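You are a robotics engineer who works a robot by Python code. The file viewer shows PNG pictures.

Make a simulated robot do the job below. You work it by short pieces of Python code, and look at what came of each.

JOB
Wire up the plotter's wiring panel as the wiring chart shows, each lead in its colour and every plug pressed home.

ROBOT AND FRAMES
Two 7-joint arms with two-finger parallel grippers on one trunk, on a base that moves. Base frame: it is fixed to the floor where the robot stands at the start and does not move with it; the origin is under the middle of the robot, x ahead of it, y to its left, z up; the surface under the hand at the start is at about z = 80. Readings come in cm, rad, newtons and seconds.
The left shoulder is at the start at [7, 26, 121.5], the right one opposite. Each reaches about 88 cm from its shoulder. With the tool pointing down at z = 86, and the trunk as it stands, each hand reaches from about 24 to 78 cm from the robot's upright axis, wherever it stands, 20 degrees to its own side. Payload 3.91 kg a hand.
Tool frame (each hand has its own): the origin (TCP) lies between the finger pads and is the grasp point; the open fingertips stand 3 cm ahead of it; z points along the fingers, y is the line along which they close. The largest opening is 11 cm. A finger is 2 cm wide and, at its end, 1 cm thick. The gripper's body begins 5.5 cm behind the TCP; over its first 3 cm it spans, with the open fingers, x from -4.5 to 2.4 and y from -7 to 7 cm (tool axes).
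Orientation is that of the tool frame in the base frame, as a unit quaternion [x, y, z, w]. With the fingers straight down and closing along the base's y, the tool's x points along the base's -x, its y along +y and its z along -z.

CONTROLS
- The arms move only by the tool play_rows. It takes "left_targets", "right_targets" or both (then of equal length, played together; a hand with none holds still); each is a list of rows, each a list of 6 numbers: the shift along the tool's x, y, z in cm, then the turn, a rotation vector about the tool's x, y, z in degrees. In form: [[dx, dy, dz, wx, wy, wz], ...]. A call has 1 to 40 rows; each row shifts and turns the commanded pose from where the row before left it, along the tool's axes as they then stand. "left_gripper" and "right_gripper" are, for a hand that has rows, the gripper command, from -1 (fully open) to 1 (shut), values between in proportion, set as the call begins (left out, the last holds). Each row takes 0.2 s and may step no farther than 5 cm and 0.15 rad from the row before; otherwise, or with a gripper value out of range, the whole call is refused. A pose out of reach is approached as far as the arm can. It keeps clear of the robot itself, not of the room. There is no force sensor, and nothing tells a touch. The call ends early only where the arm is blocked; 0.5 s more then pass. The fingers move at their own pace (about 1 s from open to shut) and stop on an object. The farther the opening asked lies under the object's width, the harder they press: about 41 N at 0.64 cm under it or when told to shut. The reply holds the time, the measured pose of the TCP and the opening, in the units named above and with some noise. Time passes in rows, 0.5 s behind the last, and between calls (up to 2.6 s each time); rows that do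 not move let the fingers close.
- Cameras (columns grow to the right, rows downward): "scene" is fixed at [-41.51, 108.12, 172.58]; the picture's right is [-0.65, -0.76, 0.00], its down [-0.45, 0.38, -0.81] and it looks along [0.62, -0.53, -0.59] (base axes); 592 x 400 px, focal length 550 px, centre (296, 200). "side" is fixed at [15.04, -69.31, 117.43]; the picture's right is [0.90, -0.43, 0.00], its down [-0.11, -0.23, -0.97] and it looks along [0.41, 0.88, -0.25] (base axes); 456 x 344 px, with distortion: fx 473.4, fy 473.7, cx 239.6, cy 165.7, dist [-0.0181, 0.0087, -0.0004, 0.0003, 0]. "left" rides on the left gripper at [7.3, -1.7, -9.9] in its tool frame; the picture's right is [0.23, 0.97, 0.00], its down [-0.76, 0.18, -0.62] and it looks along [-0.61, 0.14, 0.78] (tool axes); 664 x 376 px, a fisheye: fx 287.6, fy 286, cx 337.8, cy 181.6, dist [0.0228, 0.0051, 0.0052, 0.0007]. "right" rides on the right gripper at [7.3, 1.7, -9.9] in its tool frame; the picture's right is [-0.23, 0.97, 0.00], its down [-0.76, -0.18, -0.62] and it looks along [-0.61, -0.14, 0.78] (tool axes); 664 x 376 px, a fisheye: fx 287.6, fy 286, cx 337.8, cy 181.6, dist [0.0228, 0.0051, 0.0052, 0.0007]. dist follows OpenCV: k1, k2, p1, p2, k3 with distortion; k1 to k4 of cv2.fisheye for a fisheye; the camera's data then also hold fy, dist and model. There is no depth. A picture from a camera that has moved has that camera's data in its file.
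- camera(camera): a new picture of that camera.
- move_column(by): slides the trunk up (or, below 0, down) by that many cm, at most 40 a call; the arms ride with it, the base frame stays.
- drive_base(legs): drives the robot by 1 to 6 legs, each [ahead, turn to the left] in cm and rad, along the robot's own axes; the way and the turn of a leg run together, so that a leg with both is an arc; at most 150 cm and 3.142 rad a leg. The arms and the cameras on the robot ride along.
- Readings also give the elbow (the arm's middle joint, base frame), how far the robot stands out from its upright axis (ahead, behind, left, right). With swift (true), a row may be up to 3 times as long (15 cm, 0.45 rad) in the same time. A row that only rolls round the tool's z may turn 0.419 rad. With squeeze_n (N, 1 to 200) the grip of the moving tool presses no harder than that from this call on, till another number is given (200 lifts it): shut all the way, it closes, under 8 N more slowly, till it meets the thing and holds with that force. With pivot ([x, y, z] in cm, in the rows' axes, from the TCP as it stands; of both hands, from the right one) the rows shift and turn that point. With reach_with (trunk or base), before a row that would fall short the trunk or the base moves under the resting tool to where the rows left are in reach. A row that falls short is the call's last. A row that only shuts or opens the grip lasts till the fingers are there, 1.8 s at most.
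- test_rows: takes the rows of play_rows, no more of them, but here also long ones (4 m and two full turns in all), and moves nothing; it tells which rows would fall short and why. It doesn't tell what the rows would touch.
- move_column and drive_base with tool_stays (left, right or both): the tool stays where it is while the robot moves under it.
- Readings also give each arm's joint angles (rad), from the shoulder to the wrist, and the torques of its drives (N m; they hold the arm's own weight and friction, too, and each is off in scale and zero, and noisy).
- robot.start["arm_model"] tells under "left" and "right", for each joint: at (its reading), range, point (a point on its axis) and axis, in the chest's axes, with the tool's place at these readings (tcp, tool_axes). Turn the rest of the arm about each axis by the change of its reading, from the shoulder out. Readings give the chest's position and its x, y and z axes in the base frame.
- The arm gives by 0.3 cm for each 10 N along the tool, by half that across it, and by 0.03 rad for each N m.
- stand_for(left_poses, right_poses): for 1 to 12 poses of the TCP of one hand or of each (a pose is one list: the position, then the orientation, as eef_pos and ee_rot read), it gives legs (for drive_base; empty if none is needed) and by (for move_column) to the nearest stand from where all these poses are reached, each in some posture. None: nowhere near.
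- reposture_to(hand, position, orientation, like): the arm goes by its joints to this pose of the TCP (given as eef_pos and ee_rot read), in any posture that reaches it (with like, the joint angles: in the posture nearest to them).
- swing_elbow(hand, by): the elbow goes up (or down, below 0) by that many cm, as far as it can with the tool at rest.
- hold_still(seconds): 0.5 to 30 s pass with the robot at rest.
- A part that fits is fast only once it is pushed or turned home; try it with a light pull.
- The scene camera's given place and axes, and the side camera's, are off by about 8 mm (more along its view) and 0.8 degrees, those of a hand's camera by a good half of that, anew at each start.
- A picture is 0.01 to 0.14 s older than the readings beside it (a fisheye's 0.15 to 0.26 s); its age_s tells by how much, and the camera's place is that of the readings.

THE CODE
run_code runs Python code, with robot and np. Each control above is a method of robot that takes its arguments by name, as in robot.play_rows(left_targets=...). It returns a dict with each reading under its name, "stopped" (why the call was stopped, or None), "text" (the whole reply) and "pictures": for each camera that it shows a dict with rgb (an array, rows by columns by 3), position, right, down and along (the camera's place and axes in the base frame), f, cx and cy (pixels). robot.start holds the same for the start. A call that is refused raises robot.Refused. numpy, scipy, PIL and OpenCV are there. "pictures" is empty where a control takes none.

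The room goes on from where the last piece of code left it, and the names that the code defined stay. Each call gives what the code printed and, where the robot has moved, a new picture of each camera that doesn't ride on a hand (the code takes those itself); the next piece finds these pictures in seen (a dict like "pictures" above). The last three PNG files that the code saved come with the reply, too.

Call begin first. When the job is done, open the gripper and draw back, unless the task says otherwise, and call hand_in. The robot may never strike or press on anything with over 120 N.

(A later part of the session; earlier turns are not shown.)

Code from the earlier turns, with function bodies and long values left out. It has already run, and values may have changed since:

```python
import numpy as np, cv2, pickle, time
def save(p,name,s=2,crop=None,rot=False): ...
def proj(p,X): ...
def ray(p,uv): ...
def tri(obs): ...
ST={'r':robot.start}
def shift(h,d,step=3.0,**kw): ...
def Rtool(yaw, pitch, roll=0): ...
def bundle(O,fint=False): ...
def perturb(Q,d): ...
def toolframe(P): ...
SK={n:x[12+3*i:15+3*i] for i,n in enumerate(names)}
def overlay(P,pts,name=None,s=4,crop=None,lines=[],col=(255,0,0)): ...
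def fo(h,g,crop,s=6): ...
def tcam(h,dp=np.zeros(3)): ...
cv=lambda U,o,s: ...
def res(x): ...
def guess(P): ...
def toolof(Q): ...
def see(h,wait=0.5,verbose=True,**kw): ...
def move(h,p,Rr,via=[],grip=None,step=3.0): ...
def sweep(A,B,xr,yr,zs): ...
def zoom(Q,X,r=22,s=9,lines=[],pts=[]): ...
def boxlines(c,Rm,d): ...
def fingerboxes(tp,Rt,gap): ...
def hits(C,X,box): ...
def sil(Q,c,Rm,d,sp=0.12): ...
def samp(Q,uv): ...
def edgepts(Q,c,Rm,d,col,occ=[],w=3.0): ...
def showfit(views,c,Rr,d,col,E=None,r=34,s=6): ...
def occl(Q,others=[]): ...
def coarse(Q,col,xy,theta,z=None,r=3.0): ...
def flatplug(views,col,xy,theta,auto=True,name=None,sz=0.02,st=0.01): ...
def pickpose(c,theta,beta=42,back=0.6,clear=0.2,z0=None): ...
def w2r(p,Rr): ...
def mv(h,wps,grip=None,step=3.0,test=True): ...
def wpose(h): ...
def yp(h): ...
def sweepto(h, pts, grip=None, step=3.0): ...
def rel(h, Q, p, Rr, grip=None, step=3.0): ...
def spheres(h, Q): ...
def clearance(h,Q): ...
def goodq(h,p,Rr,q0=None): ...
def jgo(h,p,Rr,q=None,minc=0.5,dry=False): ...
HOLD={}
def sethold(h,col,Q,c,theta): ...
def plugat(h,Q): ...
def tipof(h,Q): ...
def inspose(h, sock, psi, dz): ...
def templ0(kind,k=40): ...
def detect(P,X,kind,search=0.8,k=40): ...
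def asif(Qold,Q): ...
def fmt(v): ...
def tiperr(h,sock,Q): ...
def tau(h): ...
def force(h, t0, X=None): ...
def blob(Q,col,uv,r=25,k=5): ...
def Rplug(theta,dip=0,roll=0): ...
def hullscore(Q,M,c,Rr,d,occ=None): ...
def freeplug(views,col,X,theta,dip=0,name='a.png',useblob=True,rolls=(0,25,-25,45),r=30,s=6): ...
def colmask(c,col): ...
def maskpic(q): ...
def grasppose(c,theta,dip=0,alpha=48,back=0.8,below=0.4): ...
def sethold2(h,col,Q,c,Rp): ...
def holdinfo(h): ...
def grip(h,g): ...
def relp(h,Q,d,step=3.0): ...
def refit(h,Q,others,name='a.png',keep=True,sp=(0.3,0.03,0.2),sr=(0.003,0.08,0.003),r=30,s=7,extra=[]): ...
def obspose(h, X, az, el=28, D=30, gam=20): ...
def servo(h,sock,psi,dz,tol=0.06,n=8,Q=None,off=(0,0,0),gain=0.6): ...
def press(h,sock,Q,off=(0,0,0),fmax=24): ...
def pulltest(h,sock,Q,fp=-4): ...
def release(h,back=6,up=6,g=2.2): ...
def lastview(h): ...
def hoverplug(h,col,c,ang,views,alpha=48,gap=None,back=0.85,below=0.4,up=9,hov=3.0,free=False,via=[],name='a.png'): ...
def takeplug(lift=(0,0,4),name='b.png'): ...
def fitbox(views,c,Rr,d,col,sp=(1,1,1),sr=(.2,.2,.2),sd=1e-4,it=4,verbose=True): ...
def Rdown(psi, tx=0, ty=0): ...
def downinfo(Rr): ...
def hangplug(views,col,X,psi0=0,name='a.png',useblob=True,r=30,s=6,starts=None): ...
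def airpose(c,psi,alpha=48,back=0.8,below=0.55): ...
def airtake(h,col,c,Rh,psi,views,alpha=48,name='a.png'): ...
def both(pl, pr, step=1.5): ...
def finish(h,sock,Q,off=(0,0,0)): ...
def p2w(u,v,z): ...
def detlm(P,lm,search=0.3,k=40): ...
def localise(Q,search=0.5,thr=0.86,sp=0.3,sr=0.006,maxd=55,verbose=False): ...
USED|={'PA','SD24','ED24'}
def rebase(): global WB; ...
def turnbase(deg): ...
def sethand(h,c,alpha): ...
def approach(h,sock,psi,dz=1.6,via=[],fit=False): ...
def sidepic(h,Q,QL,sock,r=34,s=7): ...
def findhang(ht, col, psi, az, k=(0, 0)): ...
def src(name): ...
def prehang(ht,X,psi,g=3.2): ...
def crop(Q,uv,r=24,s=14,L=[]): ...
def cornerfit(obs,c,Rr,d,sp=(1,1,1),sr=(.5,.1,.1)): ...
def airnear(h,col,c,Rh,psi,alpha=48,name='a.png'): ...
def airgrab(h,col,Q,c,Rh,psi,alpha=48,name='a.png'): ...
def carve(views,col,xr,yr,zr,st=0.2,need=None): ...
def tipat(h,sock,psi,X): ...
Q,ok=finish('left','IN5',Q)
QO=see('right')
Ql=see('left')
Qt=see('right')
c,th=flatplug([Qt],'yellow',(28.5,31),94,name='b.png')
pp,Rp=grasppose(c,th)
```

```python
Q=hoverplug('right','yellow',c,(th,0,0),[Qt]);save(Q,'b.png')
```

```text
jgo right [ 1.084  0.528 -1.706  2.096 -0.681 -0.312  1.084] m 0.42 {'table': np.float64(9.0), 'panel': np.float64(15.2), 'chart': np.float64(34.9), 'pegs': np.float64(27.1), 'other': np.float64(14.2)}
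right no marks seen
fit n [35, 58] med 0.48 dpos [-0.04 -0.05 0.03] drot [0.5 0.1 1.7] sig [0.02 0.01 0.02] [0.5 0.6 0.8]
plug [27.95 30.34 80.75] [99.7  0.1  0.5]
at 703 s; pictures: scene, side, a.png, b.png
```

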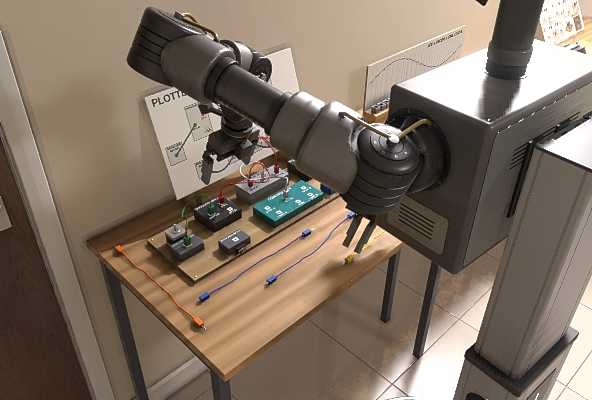

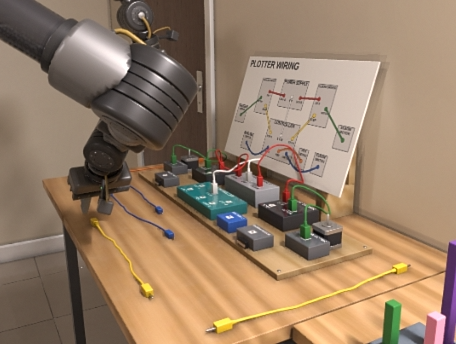

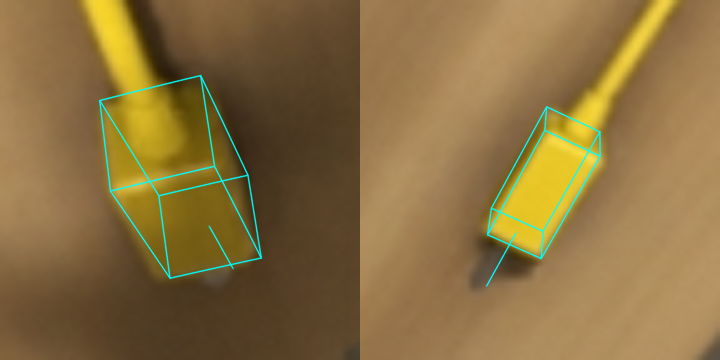

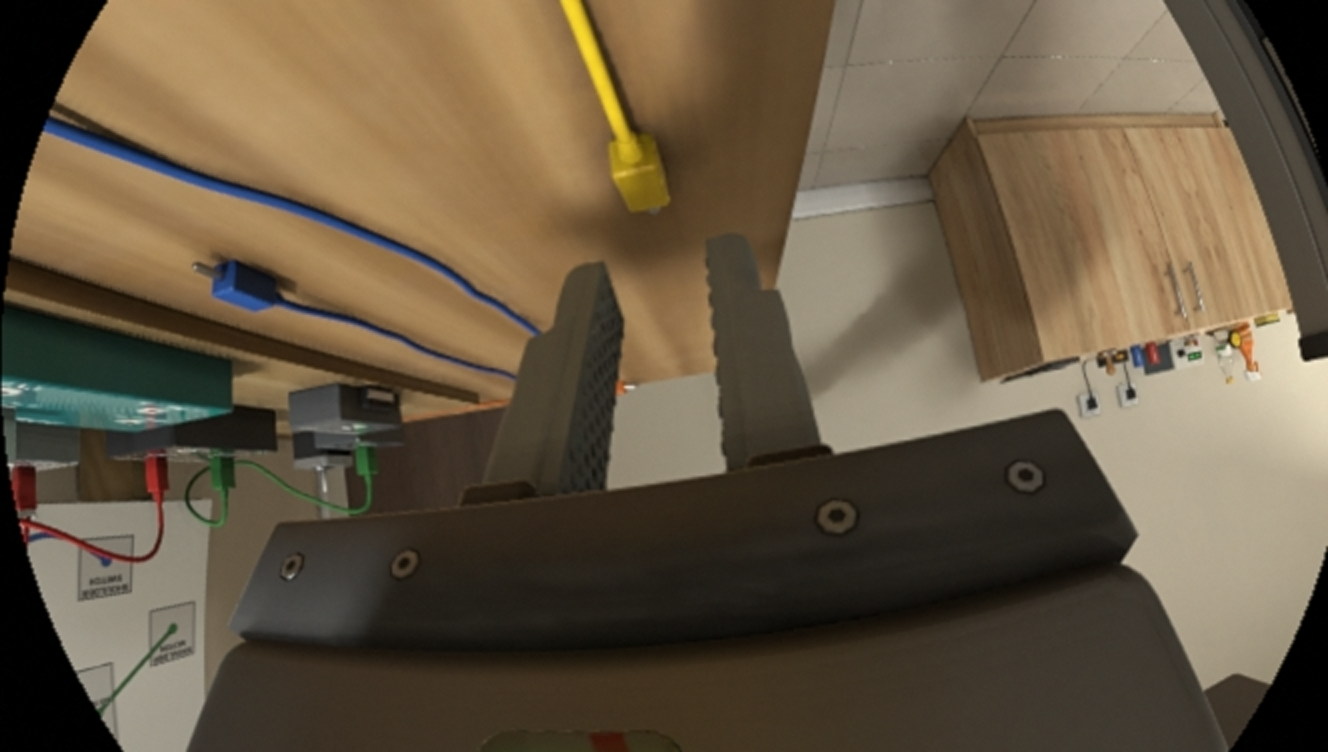

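```python
ST['G']['a'][0]=97.5;ST['G']['c']=ST['G']['c']+[0.04,0,-0.02]
Qu=takeplug()
```

```text
at grasp [-0.05 -0.06 0.00]
gap 1.06
hold [0.07 -0.01 3.23] alpha 47.7 back 0.89 below 0.41, finger to face 0.61
gap 1.06
at 709 s; pictures: scene, side, b.png
```

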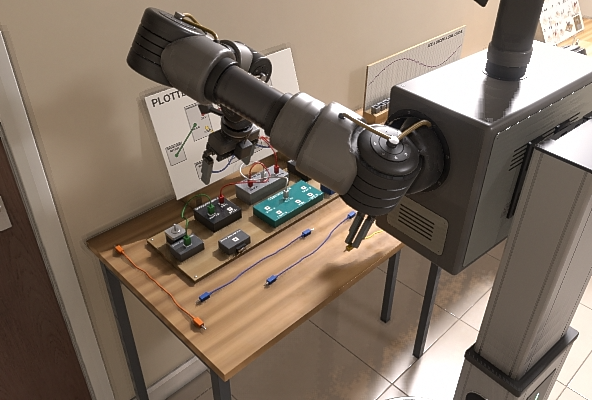

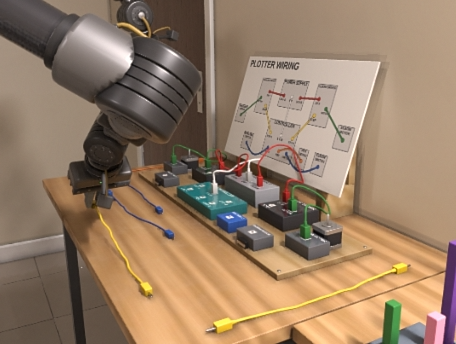

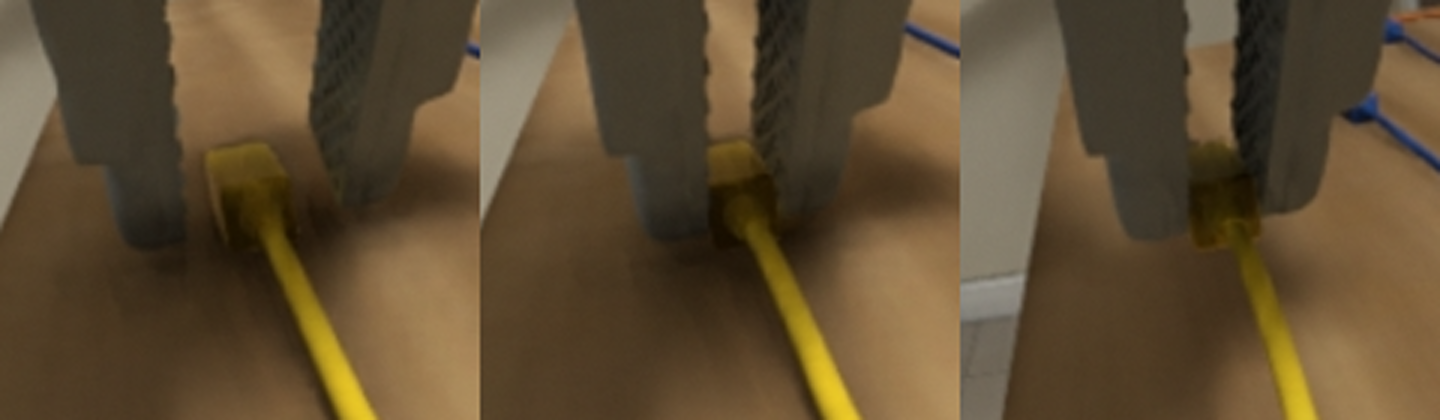

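```python
jgo('left',[48,60,106],Rtool(200,-10))
sweepto('right',[([30,22,95],100,36),([32,14,104],112,25),([35,9,114],135,5),([41,12,122],160,-12),([47,33,123],184,-25)],step=1.7)
QH=see('right',wait=3);save(QH,'b.png')
c,Rr=plugat('right',QH);X=c+[5.0,-0.8,-26.5]
jgo('left',*obspose('left',X,-75,el=15,D=28,gam=22))
Q1=see('left',wait=1.5);QH=see('right',wait=0);save(Q1,'a.png',rot=True)
u1=blob(Q1,'yellow',proj(Q1,X),r=30);print(u1,proj(Q1,X));r_=ray(Q1,u1);X=Q1['position']+r_*((X-Q1['position'])@r_);print(X,proj(QH,X))
```

```text
jgo left [ 1.978  0.635 -2.191  1.904 -1.118  0.016 -0.01 ] m 0.35 {'table': np.float64(22.3), 'panel': np.float64(15.4), 'chart': np.float64(20.6), 'pegs': np.float64(72.0), 'other': np.float64(26.7)}
right 25 of 25 med 0.08 shift [-0.10 -0.01 0.10] turn [0.03 -0.14 -0.09]
jgo left [ 1.278  0.882 -1.575  1.73  -0.555  0.232  1.095] m 0.78 {'table': np.float64(17.7), 'panel': np.float64(10.8), 'chart': np.float64(16.3), 'pegs': np.float64(72.6), 'other': np.float64(12.5)}
left 12 of 14 med 0.15 shift [0.14 -0.05 -0.06] turn [-0.13 -0.14 -0.06]
right 25 of 25 med 0.08 shift [-0.12 -0.06 0.07] turn [0.03 -0.09 -0.09]
[334.581 105.524] [311.969  96.549]
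[55.535 33.174 93.934] [347.257  69.854]
at 727 s; pictures: scene, side, b.png, a.png
```

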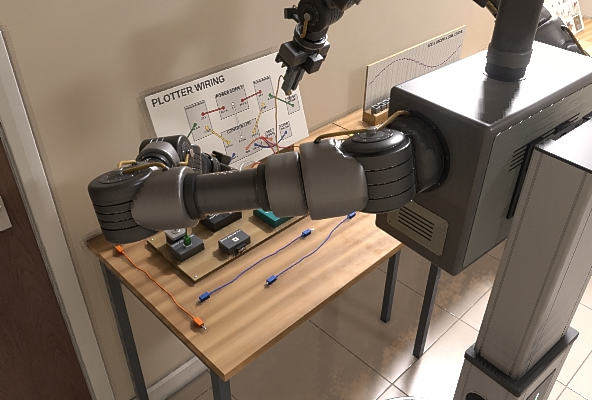

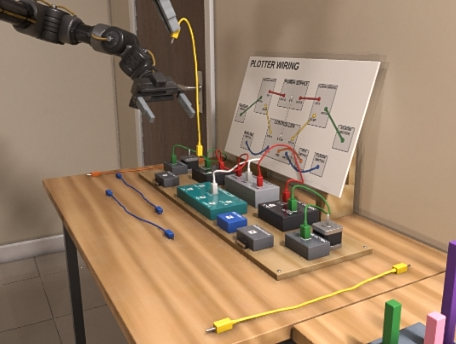

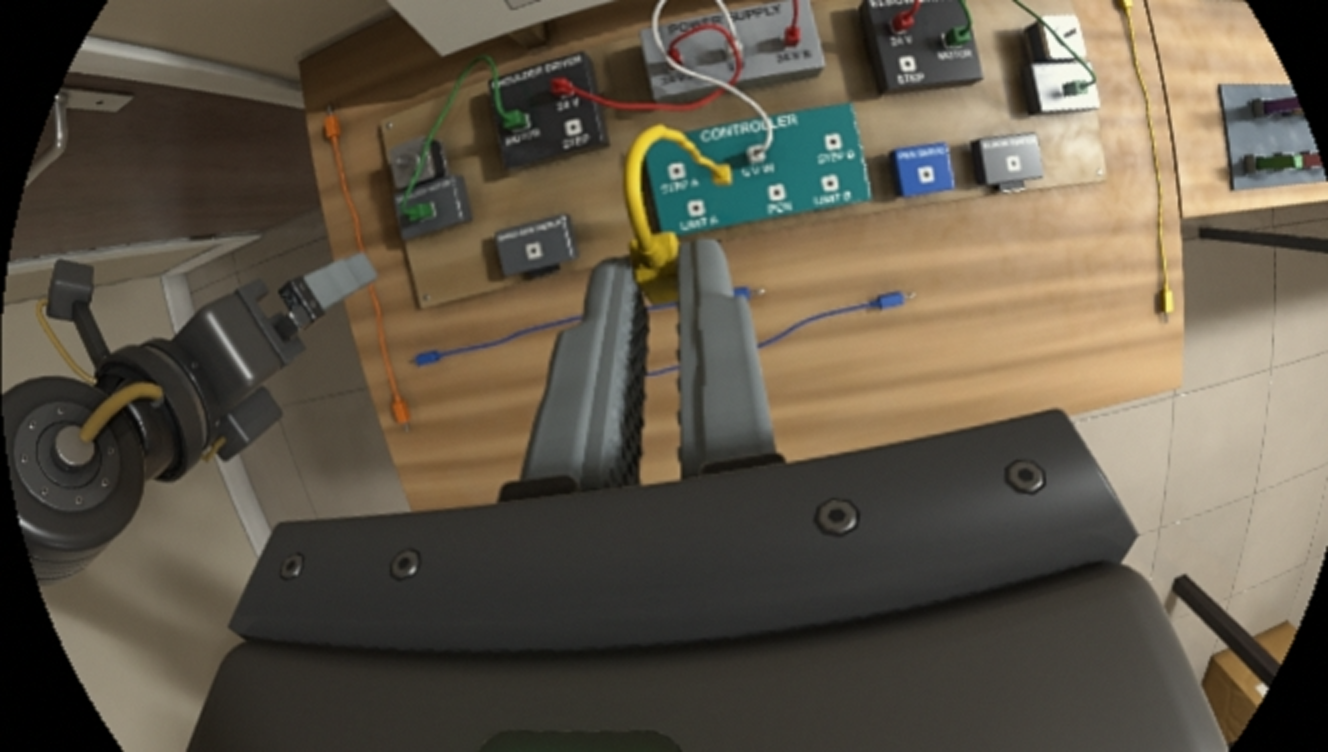

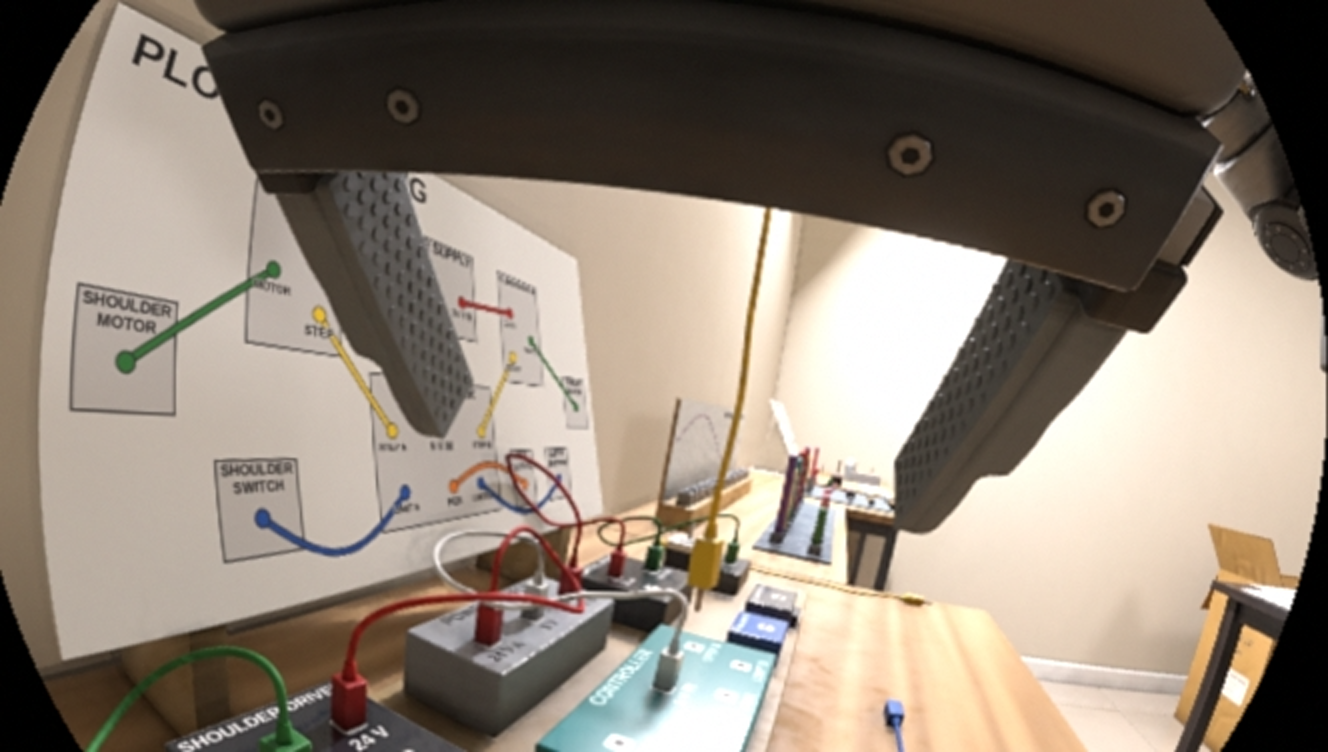

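```python
def smp(Q,u,v): return Q['rgb'][v-1:v+2,u-1:u+2].reshape(-1,3).mean(0).round()
print('plug L',smp(Q1,310,93),smp(Q1,307,93),smp(Q1,313,93),'wood',smp(Q1,200,50),smp(Q1,322,116),smp(Q1,600,25),'R plug',smp(QH,361,88),smp(QH,330,142),smp(Qu,334,140),smp(Qu,300,110),smp(Q,322,95),smp(Q,322,115),'orange',smp(QH,166,63),smp(Ql,162,110))
_cm=colmask
def colmask(c,col):
    if col=='yellow':
        c=np.asarray(c,float);r,g,b=c[...,0],c[...,1],c[...,2]
        return (b<0.40*g+2)&(g>0.66*r)&(r>g-5)&(g>25)|((b<0.62*g)&(g>0.9*r)&(r>g-5)&(g>150))
    return _cm(c,col)
u1=blob(Q1,'yellow',proj(Q1,X),r=30);uH=blob(QH,'yellow',np.array([361,87.]),r=10);X,e=tri([(Q1,u1),(QH,uH)]);print(u1,uH,X,e)
save(np.vstack([np.hstack([colmask(q['rgb'],'yellow')[...,None]*np.uint8([255,255,255]) for q in r]) for r in((Q1,QH),(Q,Qu))]),'a.png',1)
```

```text
plug L [139. 101.  22.] [152. 111.  33.] [137. 101.  22.] wood [255. 237. 195.] [117.  86.  50.] [43. 70. 36.] R plug [ 32. 105. 104.] [56. 46. 12.] [44. 36. 15.] [97. 73. 46.] [120.  95.  20.] [78. 58. 34.] orange [162.  84.  28.] [184. 106.  56.]
[311.582  93.727] [352.255  86.168] [53.165 32.817 93.303] [array([0., 0.]), array([0., 0.])]
at 727 s; pictures: a.png
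```

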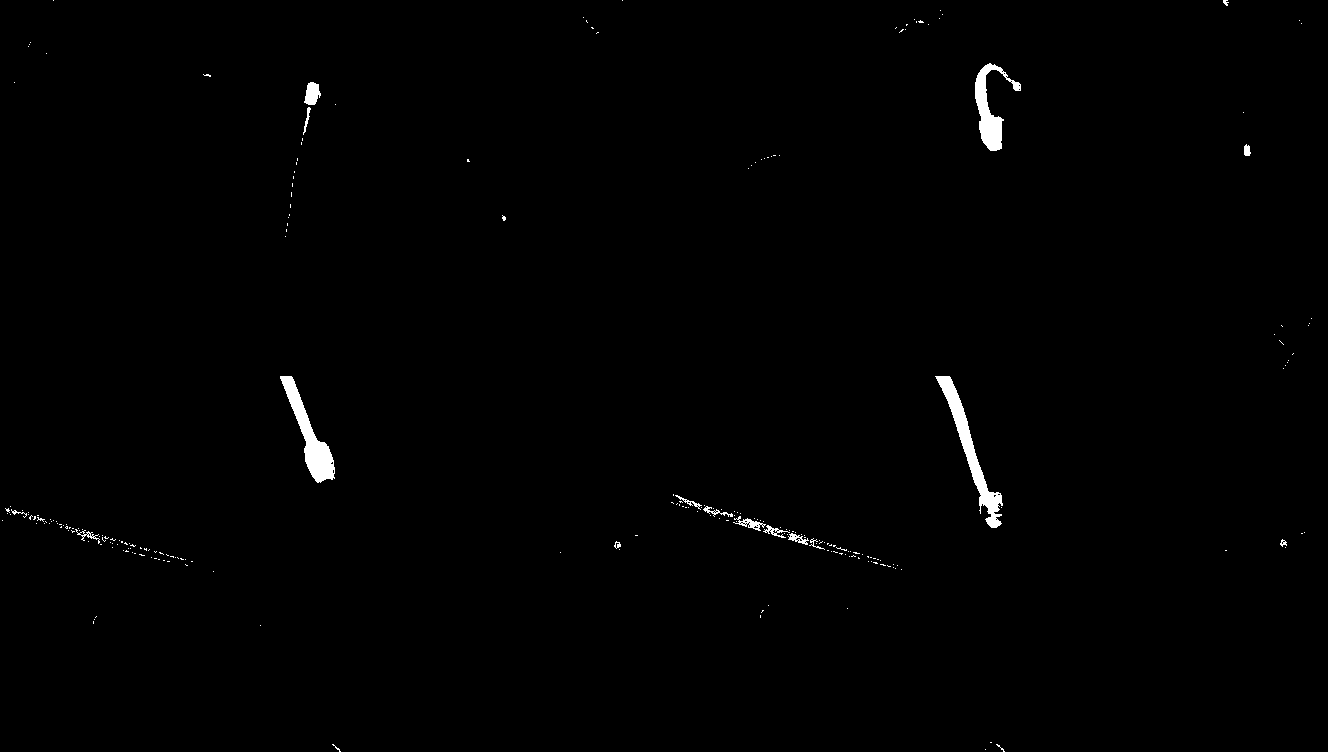

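```python
def hang2(ht,col,X,Q1,u1,psi):
    Q2=prehang(ht,X,psi);save(Q2,'b.png')
    X,e=tri([(Q1,u1),(Q2,blob(Q2,col,proj(Q2,X),r=45))]);print(X,e)
    return hangplug([Q2,Q1],col,X,psi,useblob=False,r=30,s=7)
c,Rh=hang2('left','yellow',X,Q1,u1,-8)
```

```text
jgo left [ 1.639 -0.13  -2.295  1.978 -1.262 -0.982  0.542] m 0.20 {'table': np.float64(7.6), 'panel': np.float64(2.5), 'chart': np.float64(16.4), 'pegs': np.float64(57.0), 'other': np.float64(0.9)}
left 27 of 27 med 0.11 shift [0.05 -0.04 0.05] turn [0.01 -0.05 0.02]
[53.223 32.822 93.345] [array([0.5, 0.6]), array([-0.1,  1.3])]
fit n [58, 45] med 0.38 dpos [0.06 -0.04 0.06] drot [ 5.6 -3.5 -2.5] sig [0.02 0.01 0.01] [1.2 1.  0.6]
plug [53.09 32.92 93.42] psi,lean [-0.3 -3.5 -2.4] coarse [ 5.  0. -0.]
at 732 s; pictures: scene, side, b.png, a.png
```

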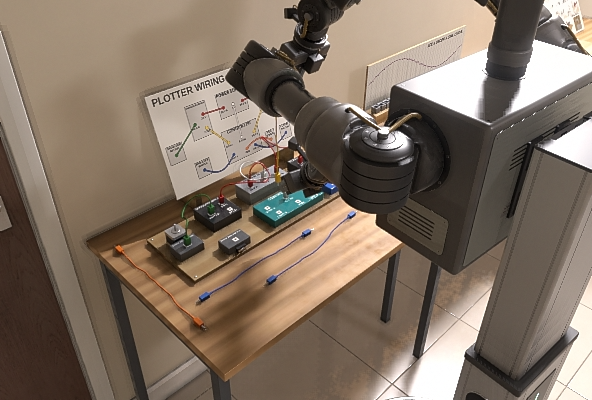

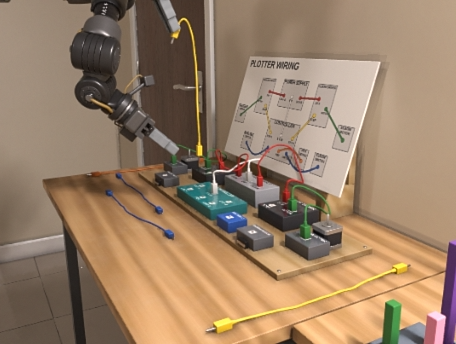

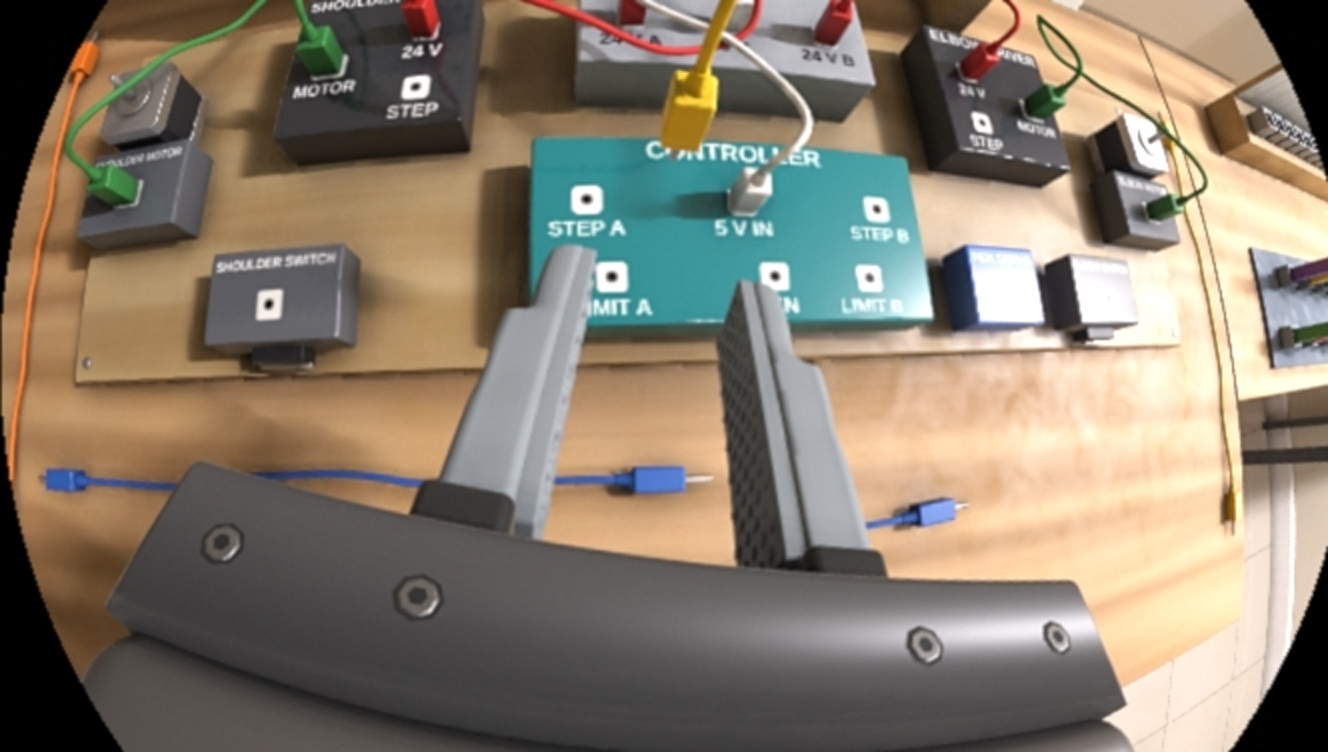

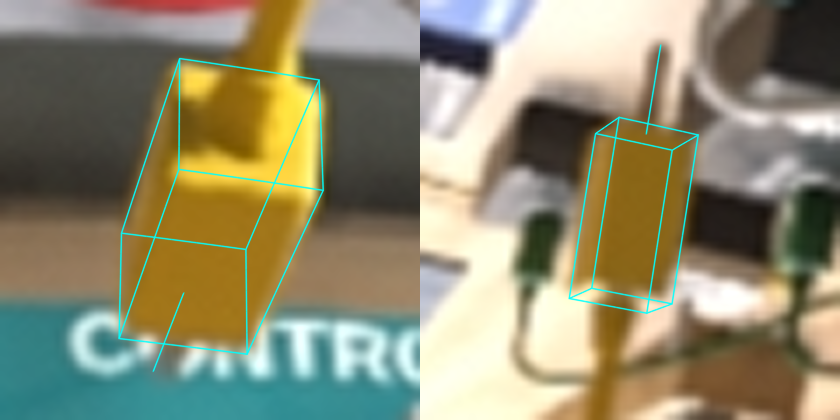

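```python
Q,c,Rh=airnear('left','yellow',c,Rh,-4,name='b.png')
Qg=airgrab('left','yellow',Q,c,Rh,-4,name='c.png')
assert 0.9<ST['r']['left_finger_gap']<1.25
both([([51,39,97],178,-48),([51,45,97],180,-48),([52,45,96],182,-48)],[([49,27,116],184,-35),([51,25,106],186,-45),([51,25,98],186,-48)])
Q=see('left',wait=1);QO=see('right',wait=0)
H0={h:dict(HOLD[h]) for h in HOLD}
refit('left',Q,[QO],keep=False)
```

```text
left 26 of 26 med 0.09 shift [-0.01 -0.01 0.10] turn [0.08 -0.10 -0.08]
fit n [56] med 0.22 dpos [-0.01 0.02 0.02] drot [ 3.2 -0.8  1.1] sig [0.06 0.01 0.04] [1.1 0.9 0.5]
plug [53.07 32.90 93.43] [-3.5 -4.4 -1. ]
at grasp [-0.05 0.07 0.11]
gap 1.1
hold [-0.03 0.00 3.10] alpha 52.5 back 0.92 below 0.49, finger to face 0.53
left 21 of 23 med 0.11 shift [-0.01 -0.08 -0.04] turn [0.04 -0.03 -0.05]
right 25 of 25 med 0.11 shift [0.03 -0.06 0.01] turn [0.09 0.07 0.09]
fit n [10, 9] med 0.23 dpos [0.05 0.01 -0.05] drot [ 0.  -0.7 -0. ] sig [0.08 0.03 0.04] [0.2 1.2 0.2]
at 743 s; pictures: scene, side, b.png, c.png, a.png
```

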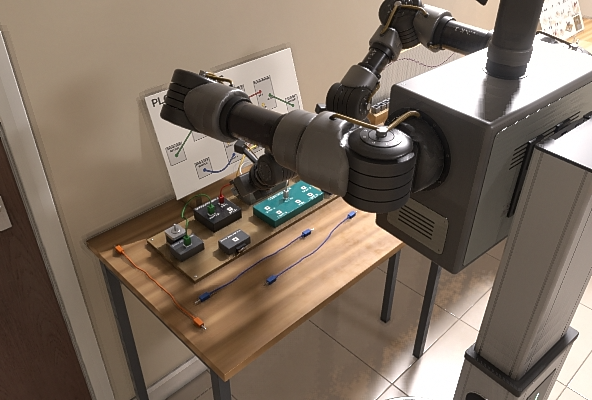

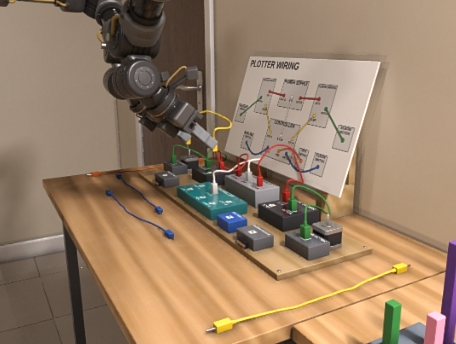

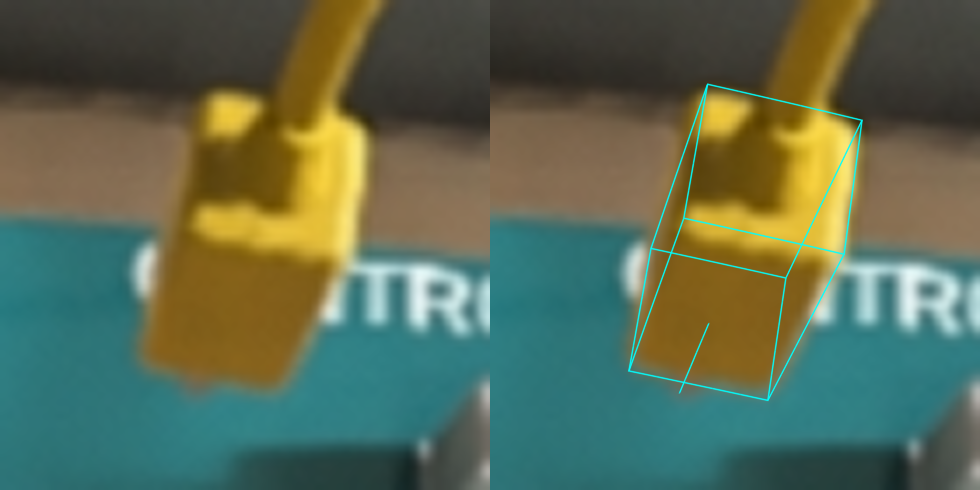

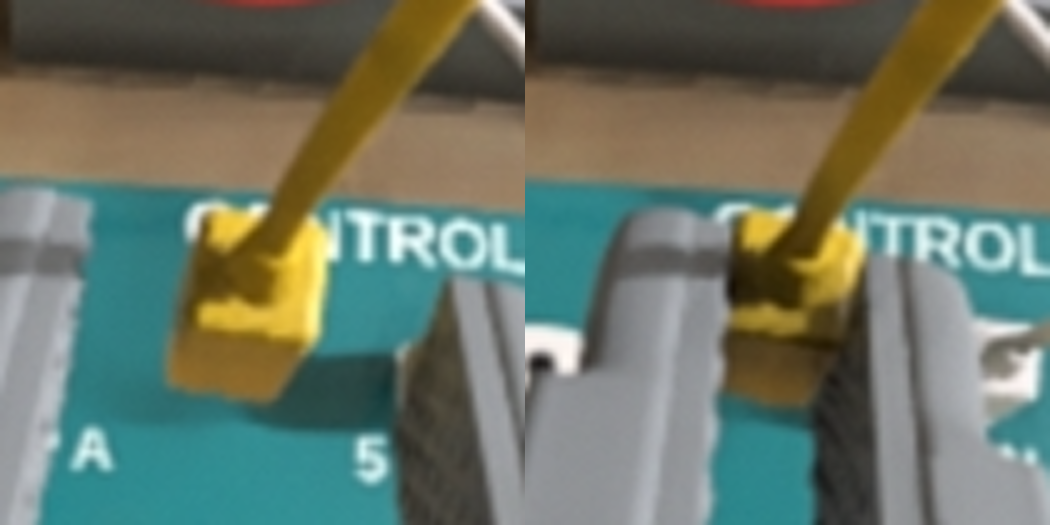

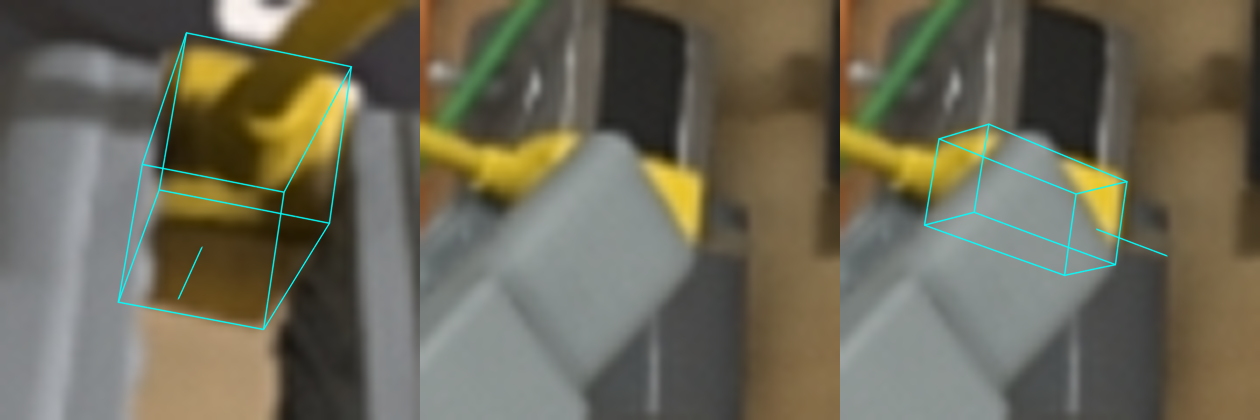

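```python
refit('left',Q,[QO],keep=True,name=None)
sweepto('right',[([54,24.5,96],192,-48)],step=1.5)
Q=approach('left','SDST',4,via=[tipat('left','SDST',4,[58,44.3,90.5])]);save(Q,'b.png')
```

```text
fit n [10, 9] med 0.23 dpos [0.05 0.01 -0.05] drot [ 0.  -0.7 -0. ] sig [0.08 0.03 0.04] [0.2 1.2 0.2]
hold [-0.03 0.01 3.17] alpha 53.2 back 0.97 below 0.42, finger to face 0.57
left 19 of 19 med 0.16 shift [0.02 -0.03 0.04] turn [0.06 -0.02 -0.02]
 servo [0.16 0.05 -1.18] 0.3 deg 19
 servo [-0.01 0.08 -0.06] 0.3 deg 15
 servo [0.04 -0.01 0.00] 0.3 deg 17
right 22 of 23 med 0.11 shift [0.09 -0.02 -0.03] turn [0.10 0.05 0.06]
at 749 s; pictures: scene, side, a.png, b.png
```

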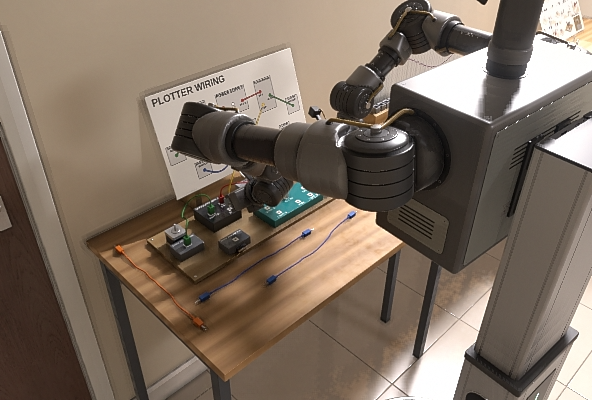

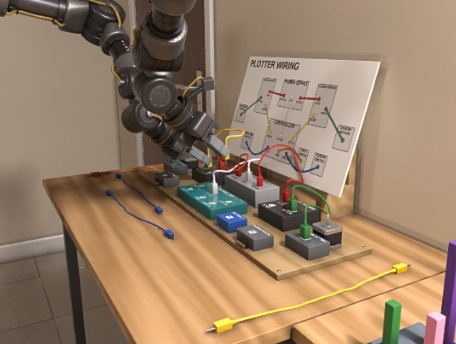

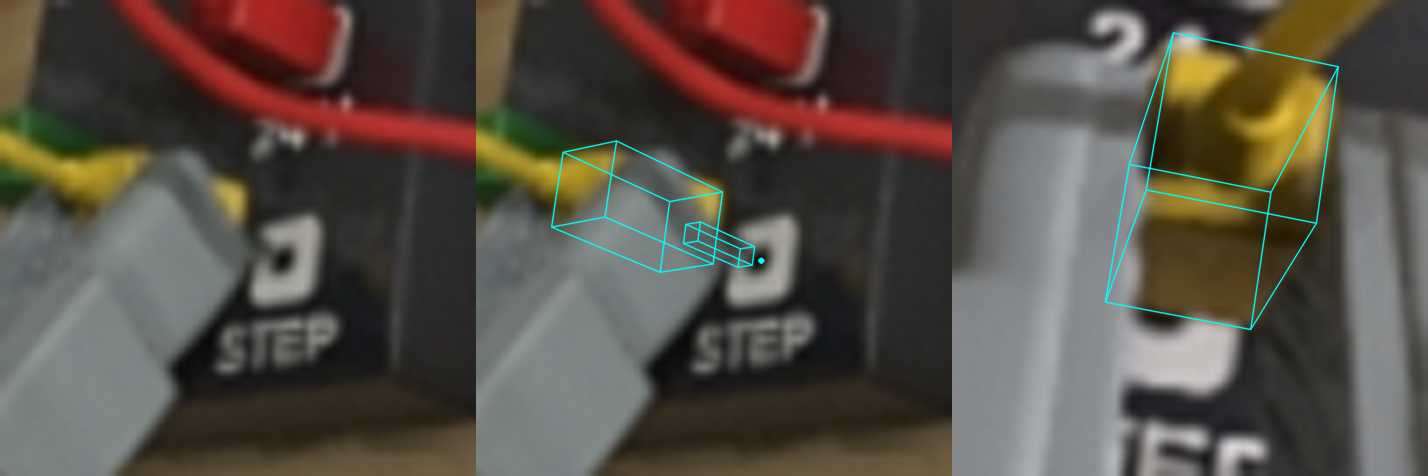

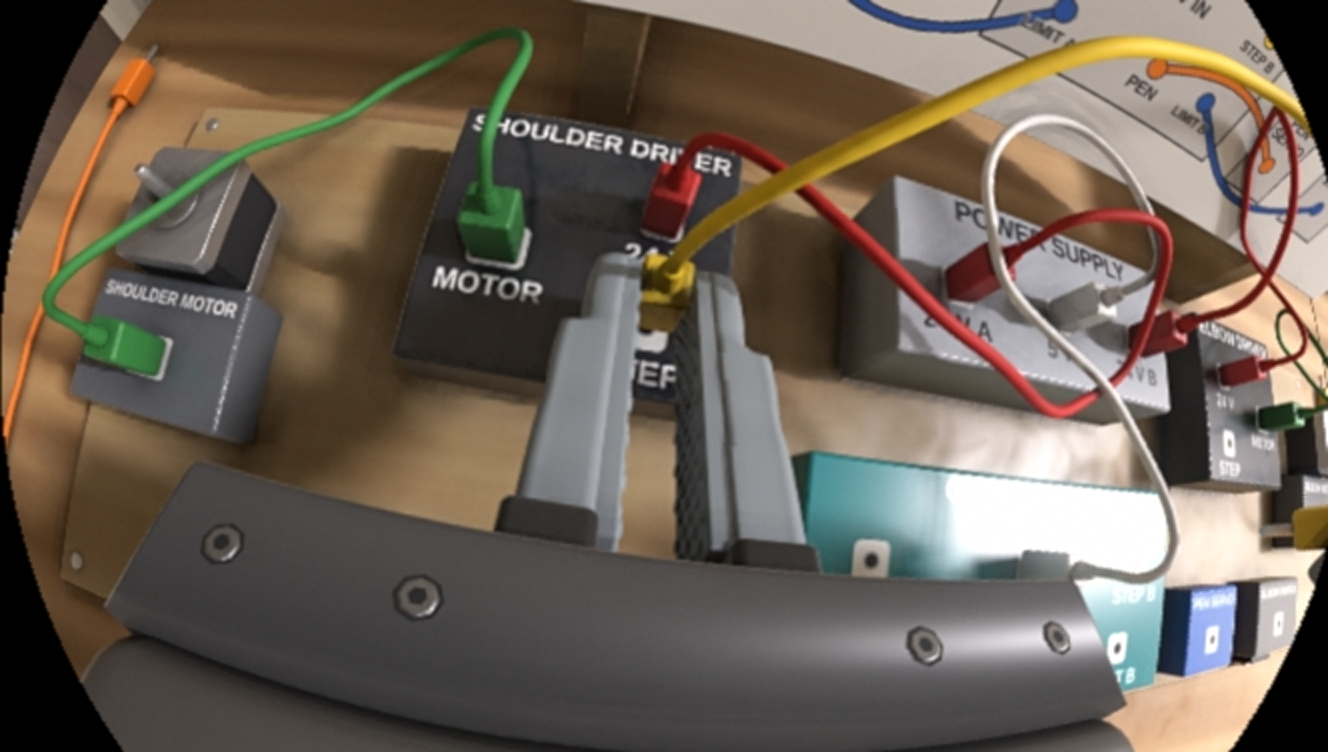

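```python
Q,ok=finish('left','SDST',Q)
```

```text
press [0.04 0.08 0.13] F [ 0.5 -0.  -0.2] 1.09 14
 press [0.07 0.07 0.02] F [-1.7  0.3  4.7] 1.09 17
 press [-0.09 0.00 -0.33] F [-2.3  0.8  4.4] 1.09 17
 press [-0.08 0.00 -0.57] F [-3.1  0.5  2.6] 1.09 18
 press [-0.08 0.00 -0.66] F [-2.6  1.   8.6] 1.09 17
 press [-0.08 0.00 -0.77] F [-1.4  1.7 11.8] 1.09 17
 press [-0.07 -0.01 -0.87] F [-2.3  2.1 16.5] 1.09 17
 press [-0.05 -0.01 -1.23] F [ 0.8 -0.3 13.4] 1.09 17
 press [-0.04 -0.01 -1.26] F [ 0.7  0.2 19.2] 1.09 17
right 21 of 21 med 0.12 shift [0.17 -0.02 0.06] turn [0.09 0.11 0.11]
 pull [-0.05 -0.01 -1.27] F [-0.  -0.3  8.3]
 pull [-0.06 -0.01 -1.27] F [ 0.4 -1.5 -0.6]
 pull [-0.06 -0.01 -1.27] F [-0.9 -1.5 -5. ]
HOME
at 762 s; pictures: scene, side, a.png
```

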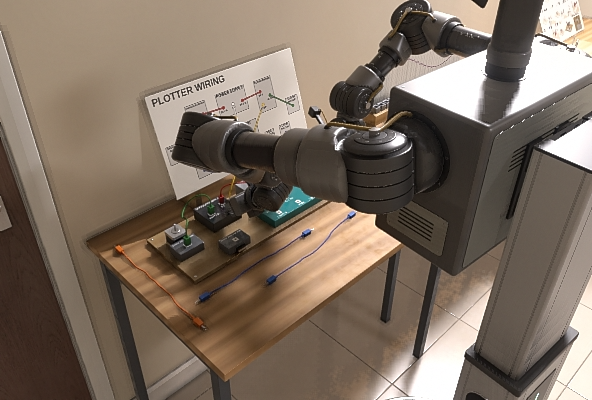

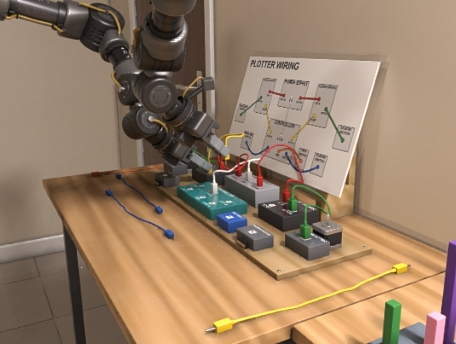

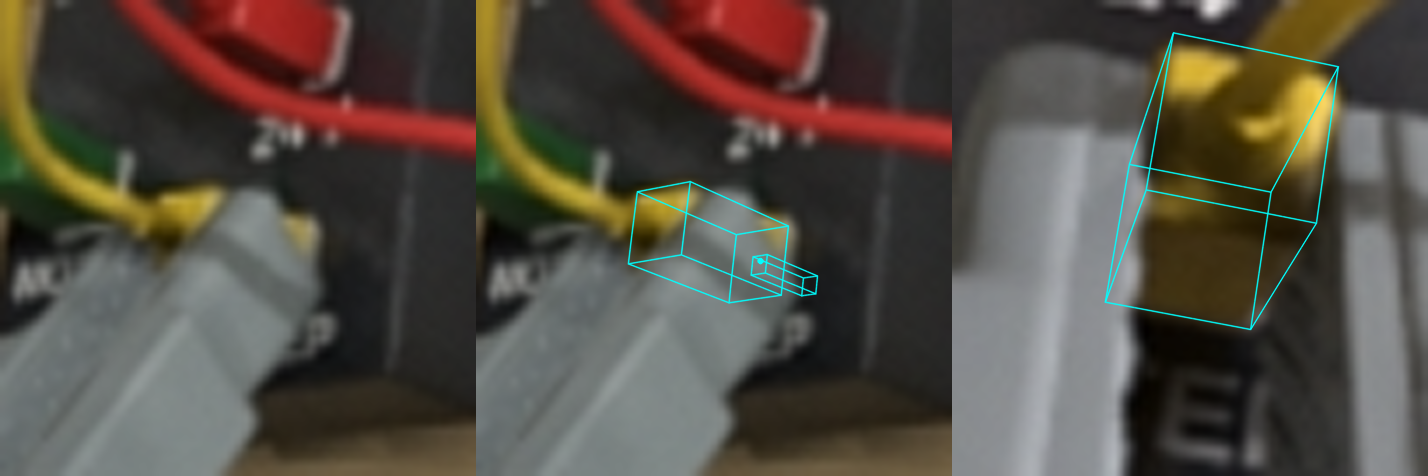

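```python
USED.add('SDST');release('left',back=7,up=5);shift('left',[-1,6,2])
grip('left',11);jgo('left',*obspose('left',SK['STA']+[0,0,3],-72,el=28,D=31))
mv('right',[tipat('right','STA',8,X) for X in([53.5,31,93],[53.5,35.5,89.5])],step=1.5)
Q=see('right',wait=1);QO=see('left',wait=0);save(Q,'c.png');save(QO,'b.png',rot=True)
refit('right',Q,[QO],keep=False)
```

```text
jgo left [ 1.379  0.876 -1.692  1.709 -0.658  0.162  1.138] m 0.80 {'table': np.float64(10.0), 'panel': np.float64(3.2), 'chart': np.float64(15.8), 'pegs': np.float64(69.8), 'other': np.float64(10.3)}
right 27 of 27 med 0.06 shift [0.10 -0.14 -0.01] turn [0.06 -0.06 0.05]
left 15 of 18 med 0.21 shift [0.11 -0.09 0.02] turn [-0.00 0.02 0.07]
fit n [11, 13] med 0.29 dpos [0.13 0.01 -0.12] drot [ 0.  -2.5 -0. ] sig [0.06 0.02 0.02] [0.2 1.1 0.2]
at 773 s; pictures: scene, side, c.png, b.png, a.png
```

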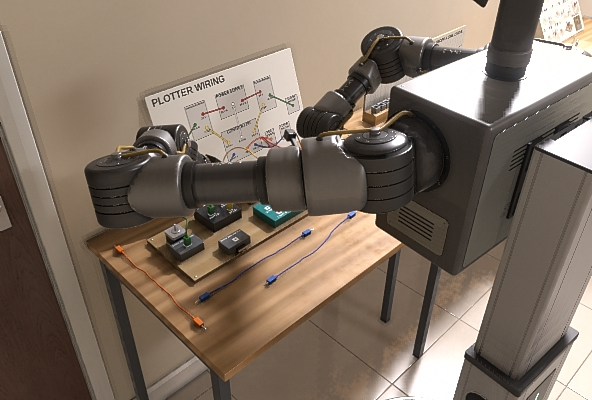

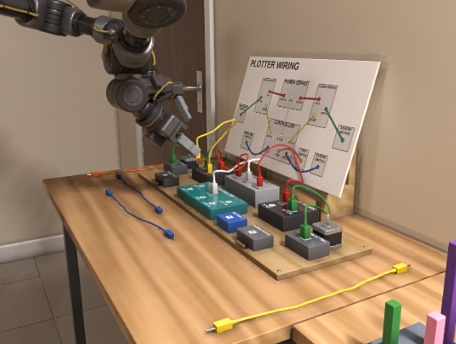

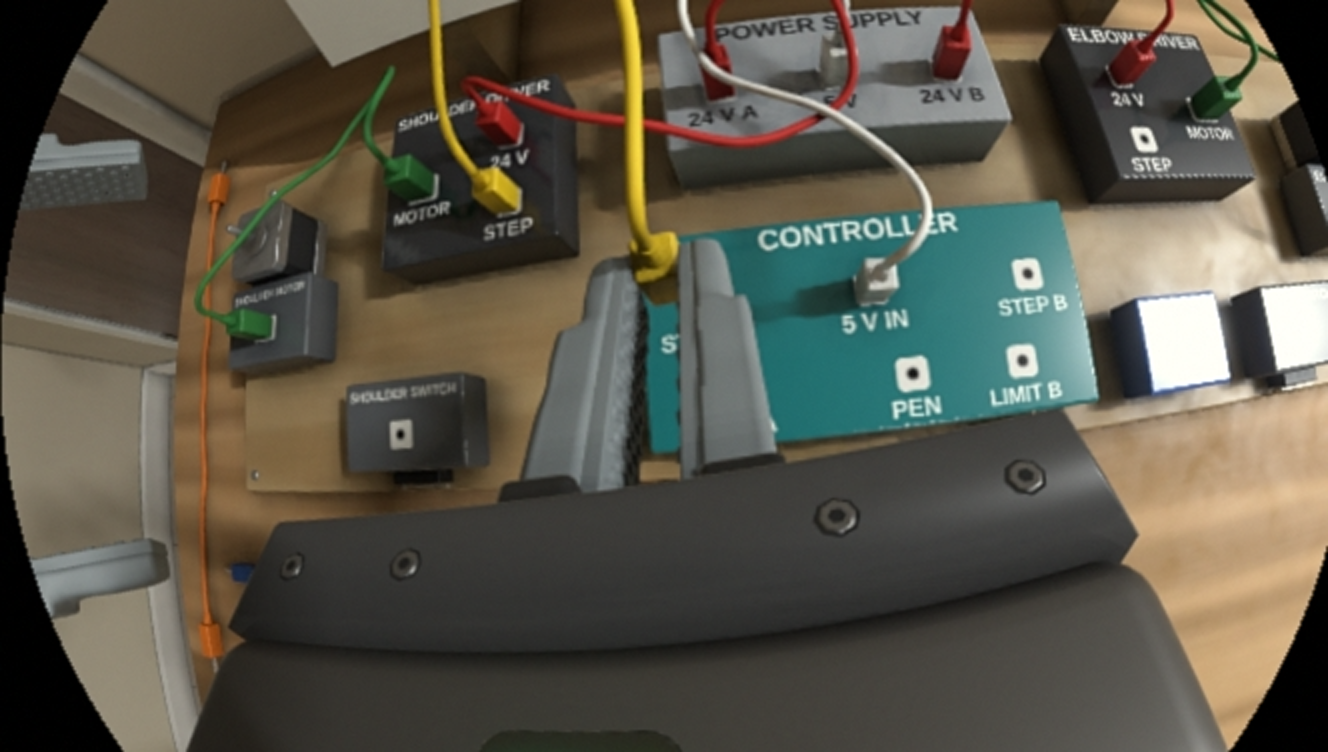

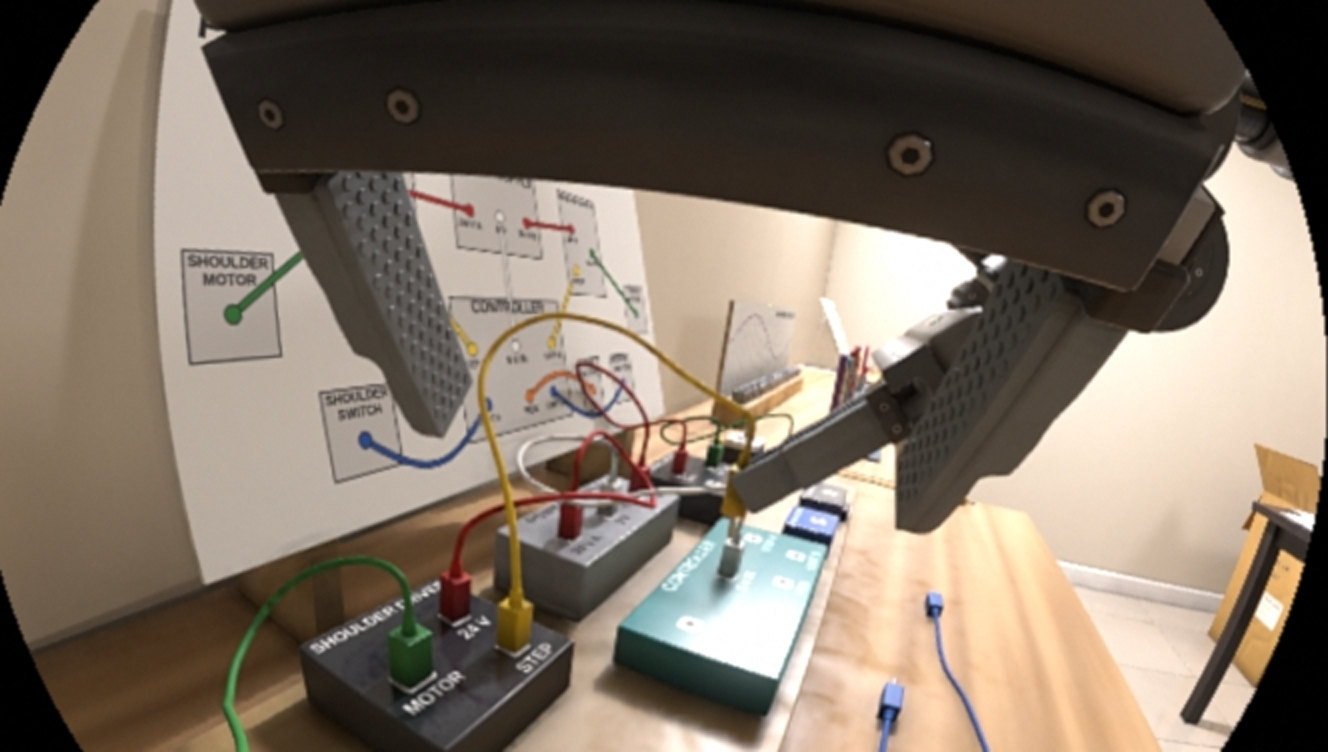

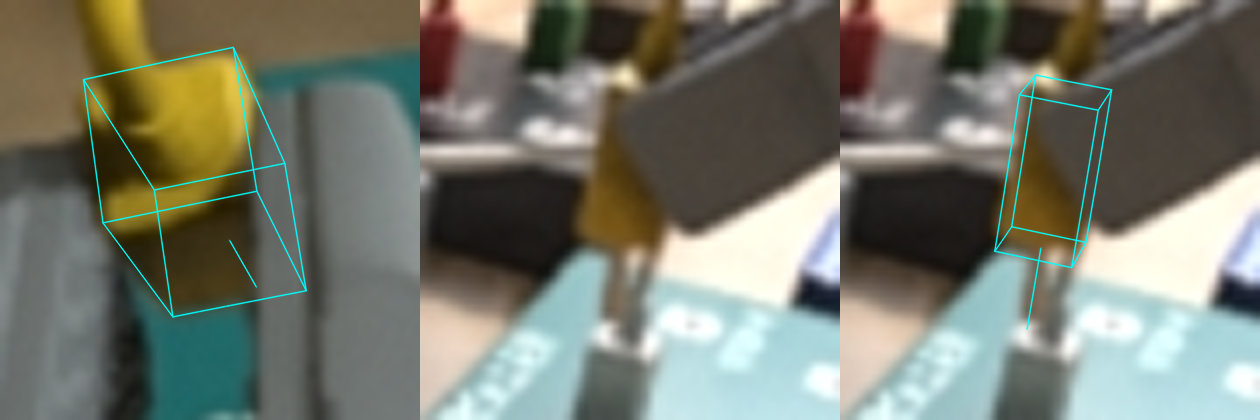

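```python
refit('right',Q,[QO],keep=True,name=None)
Q=approach('right','STA',6)
```

```text
fit n [11, 13] med 0.29 dpos [0.13 0.01 -0.12] drot [ 0.  -2.5 -0. ] sig [0.06 0.02 0.02] [0.2 1.1 0.2]
hold [0.06 0.00 3.41] alpha 50.2 back 1.03 below 0.24, finger to face 0.69
right 20 of 20 med 0.14 shift [-0.00 -0.05 0.05] turn [0.08 -0.18 0.02]
 servo [-0.08 0.14 -1.01] 0.4 deg 20
 servo [-0.02 -0.00 -0.04] 0.4 deg 20
left 9 of 10 med 0.21 shift [0.17 -0.06 0.04] turn [-0.06 0.02 -0.05]
at 775 s; pictures: scene, side, a.png
```

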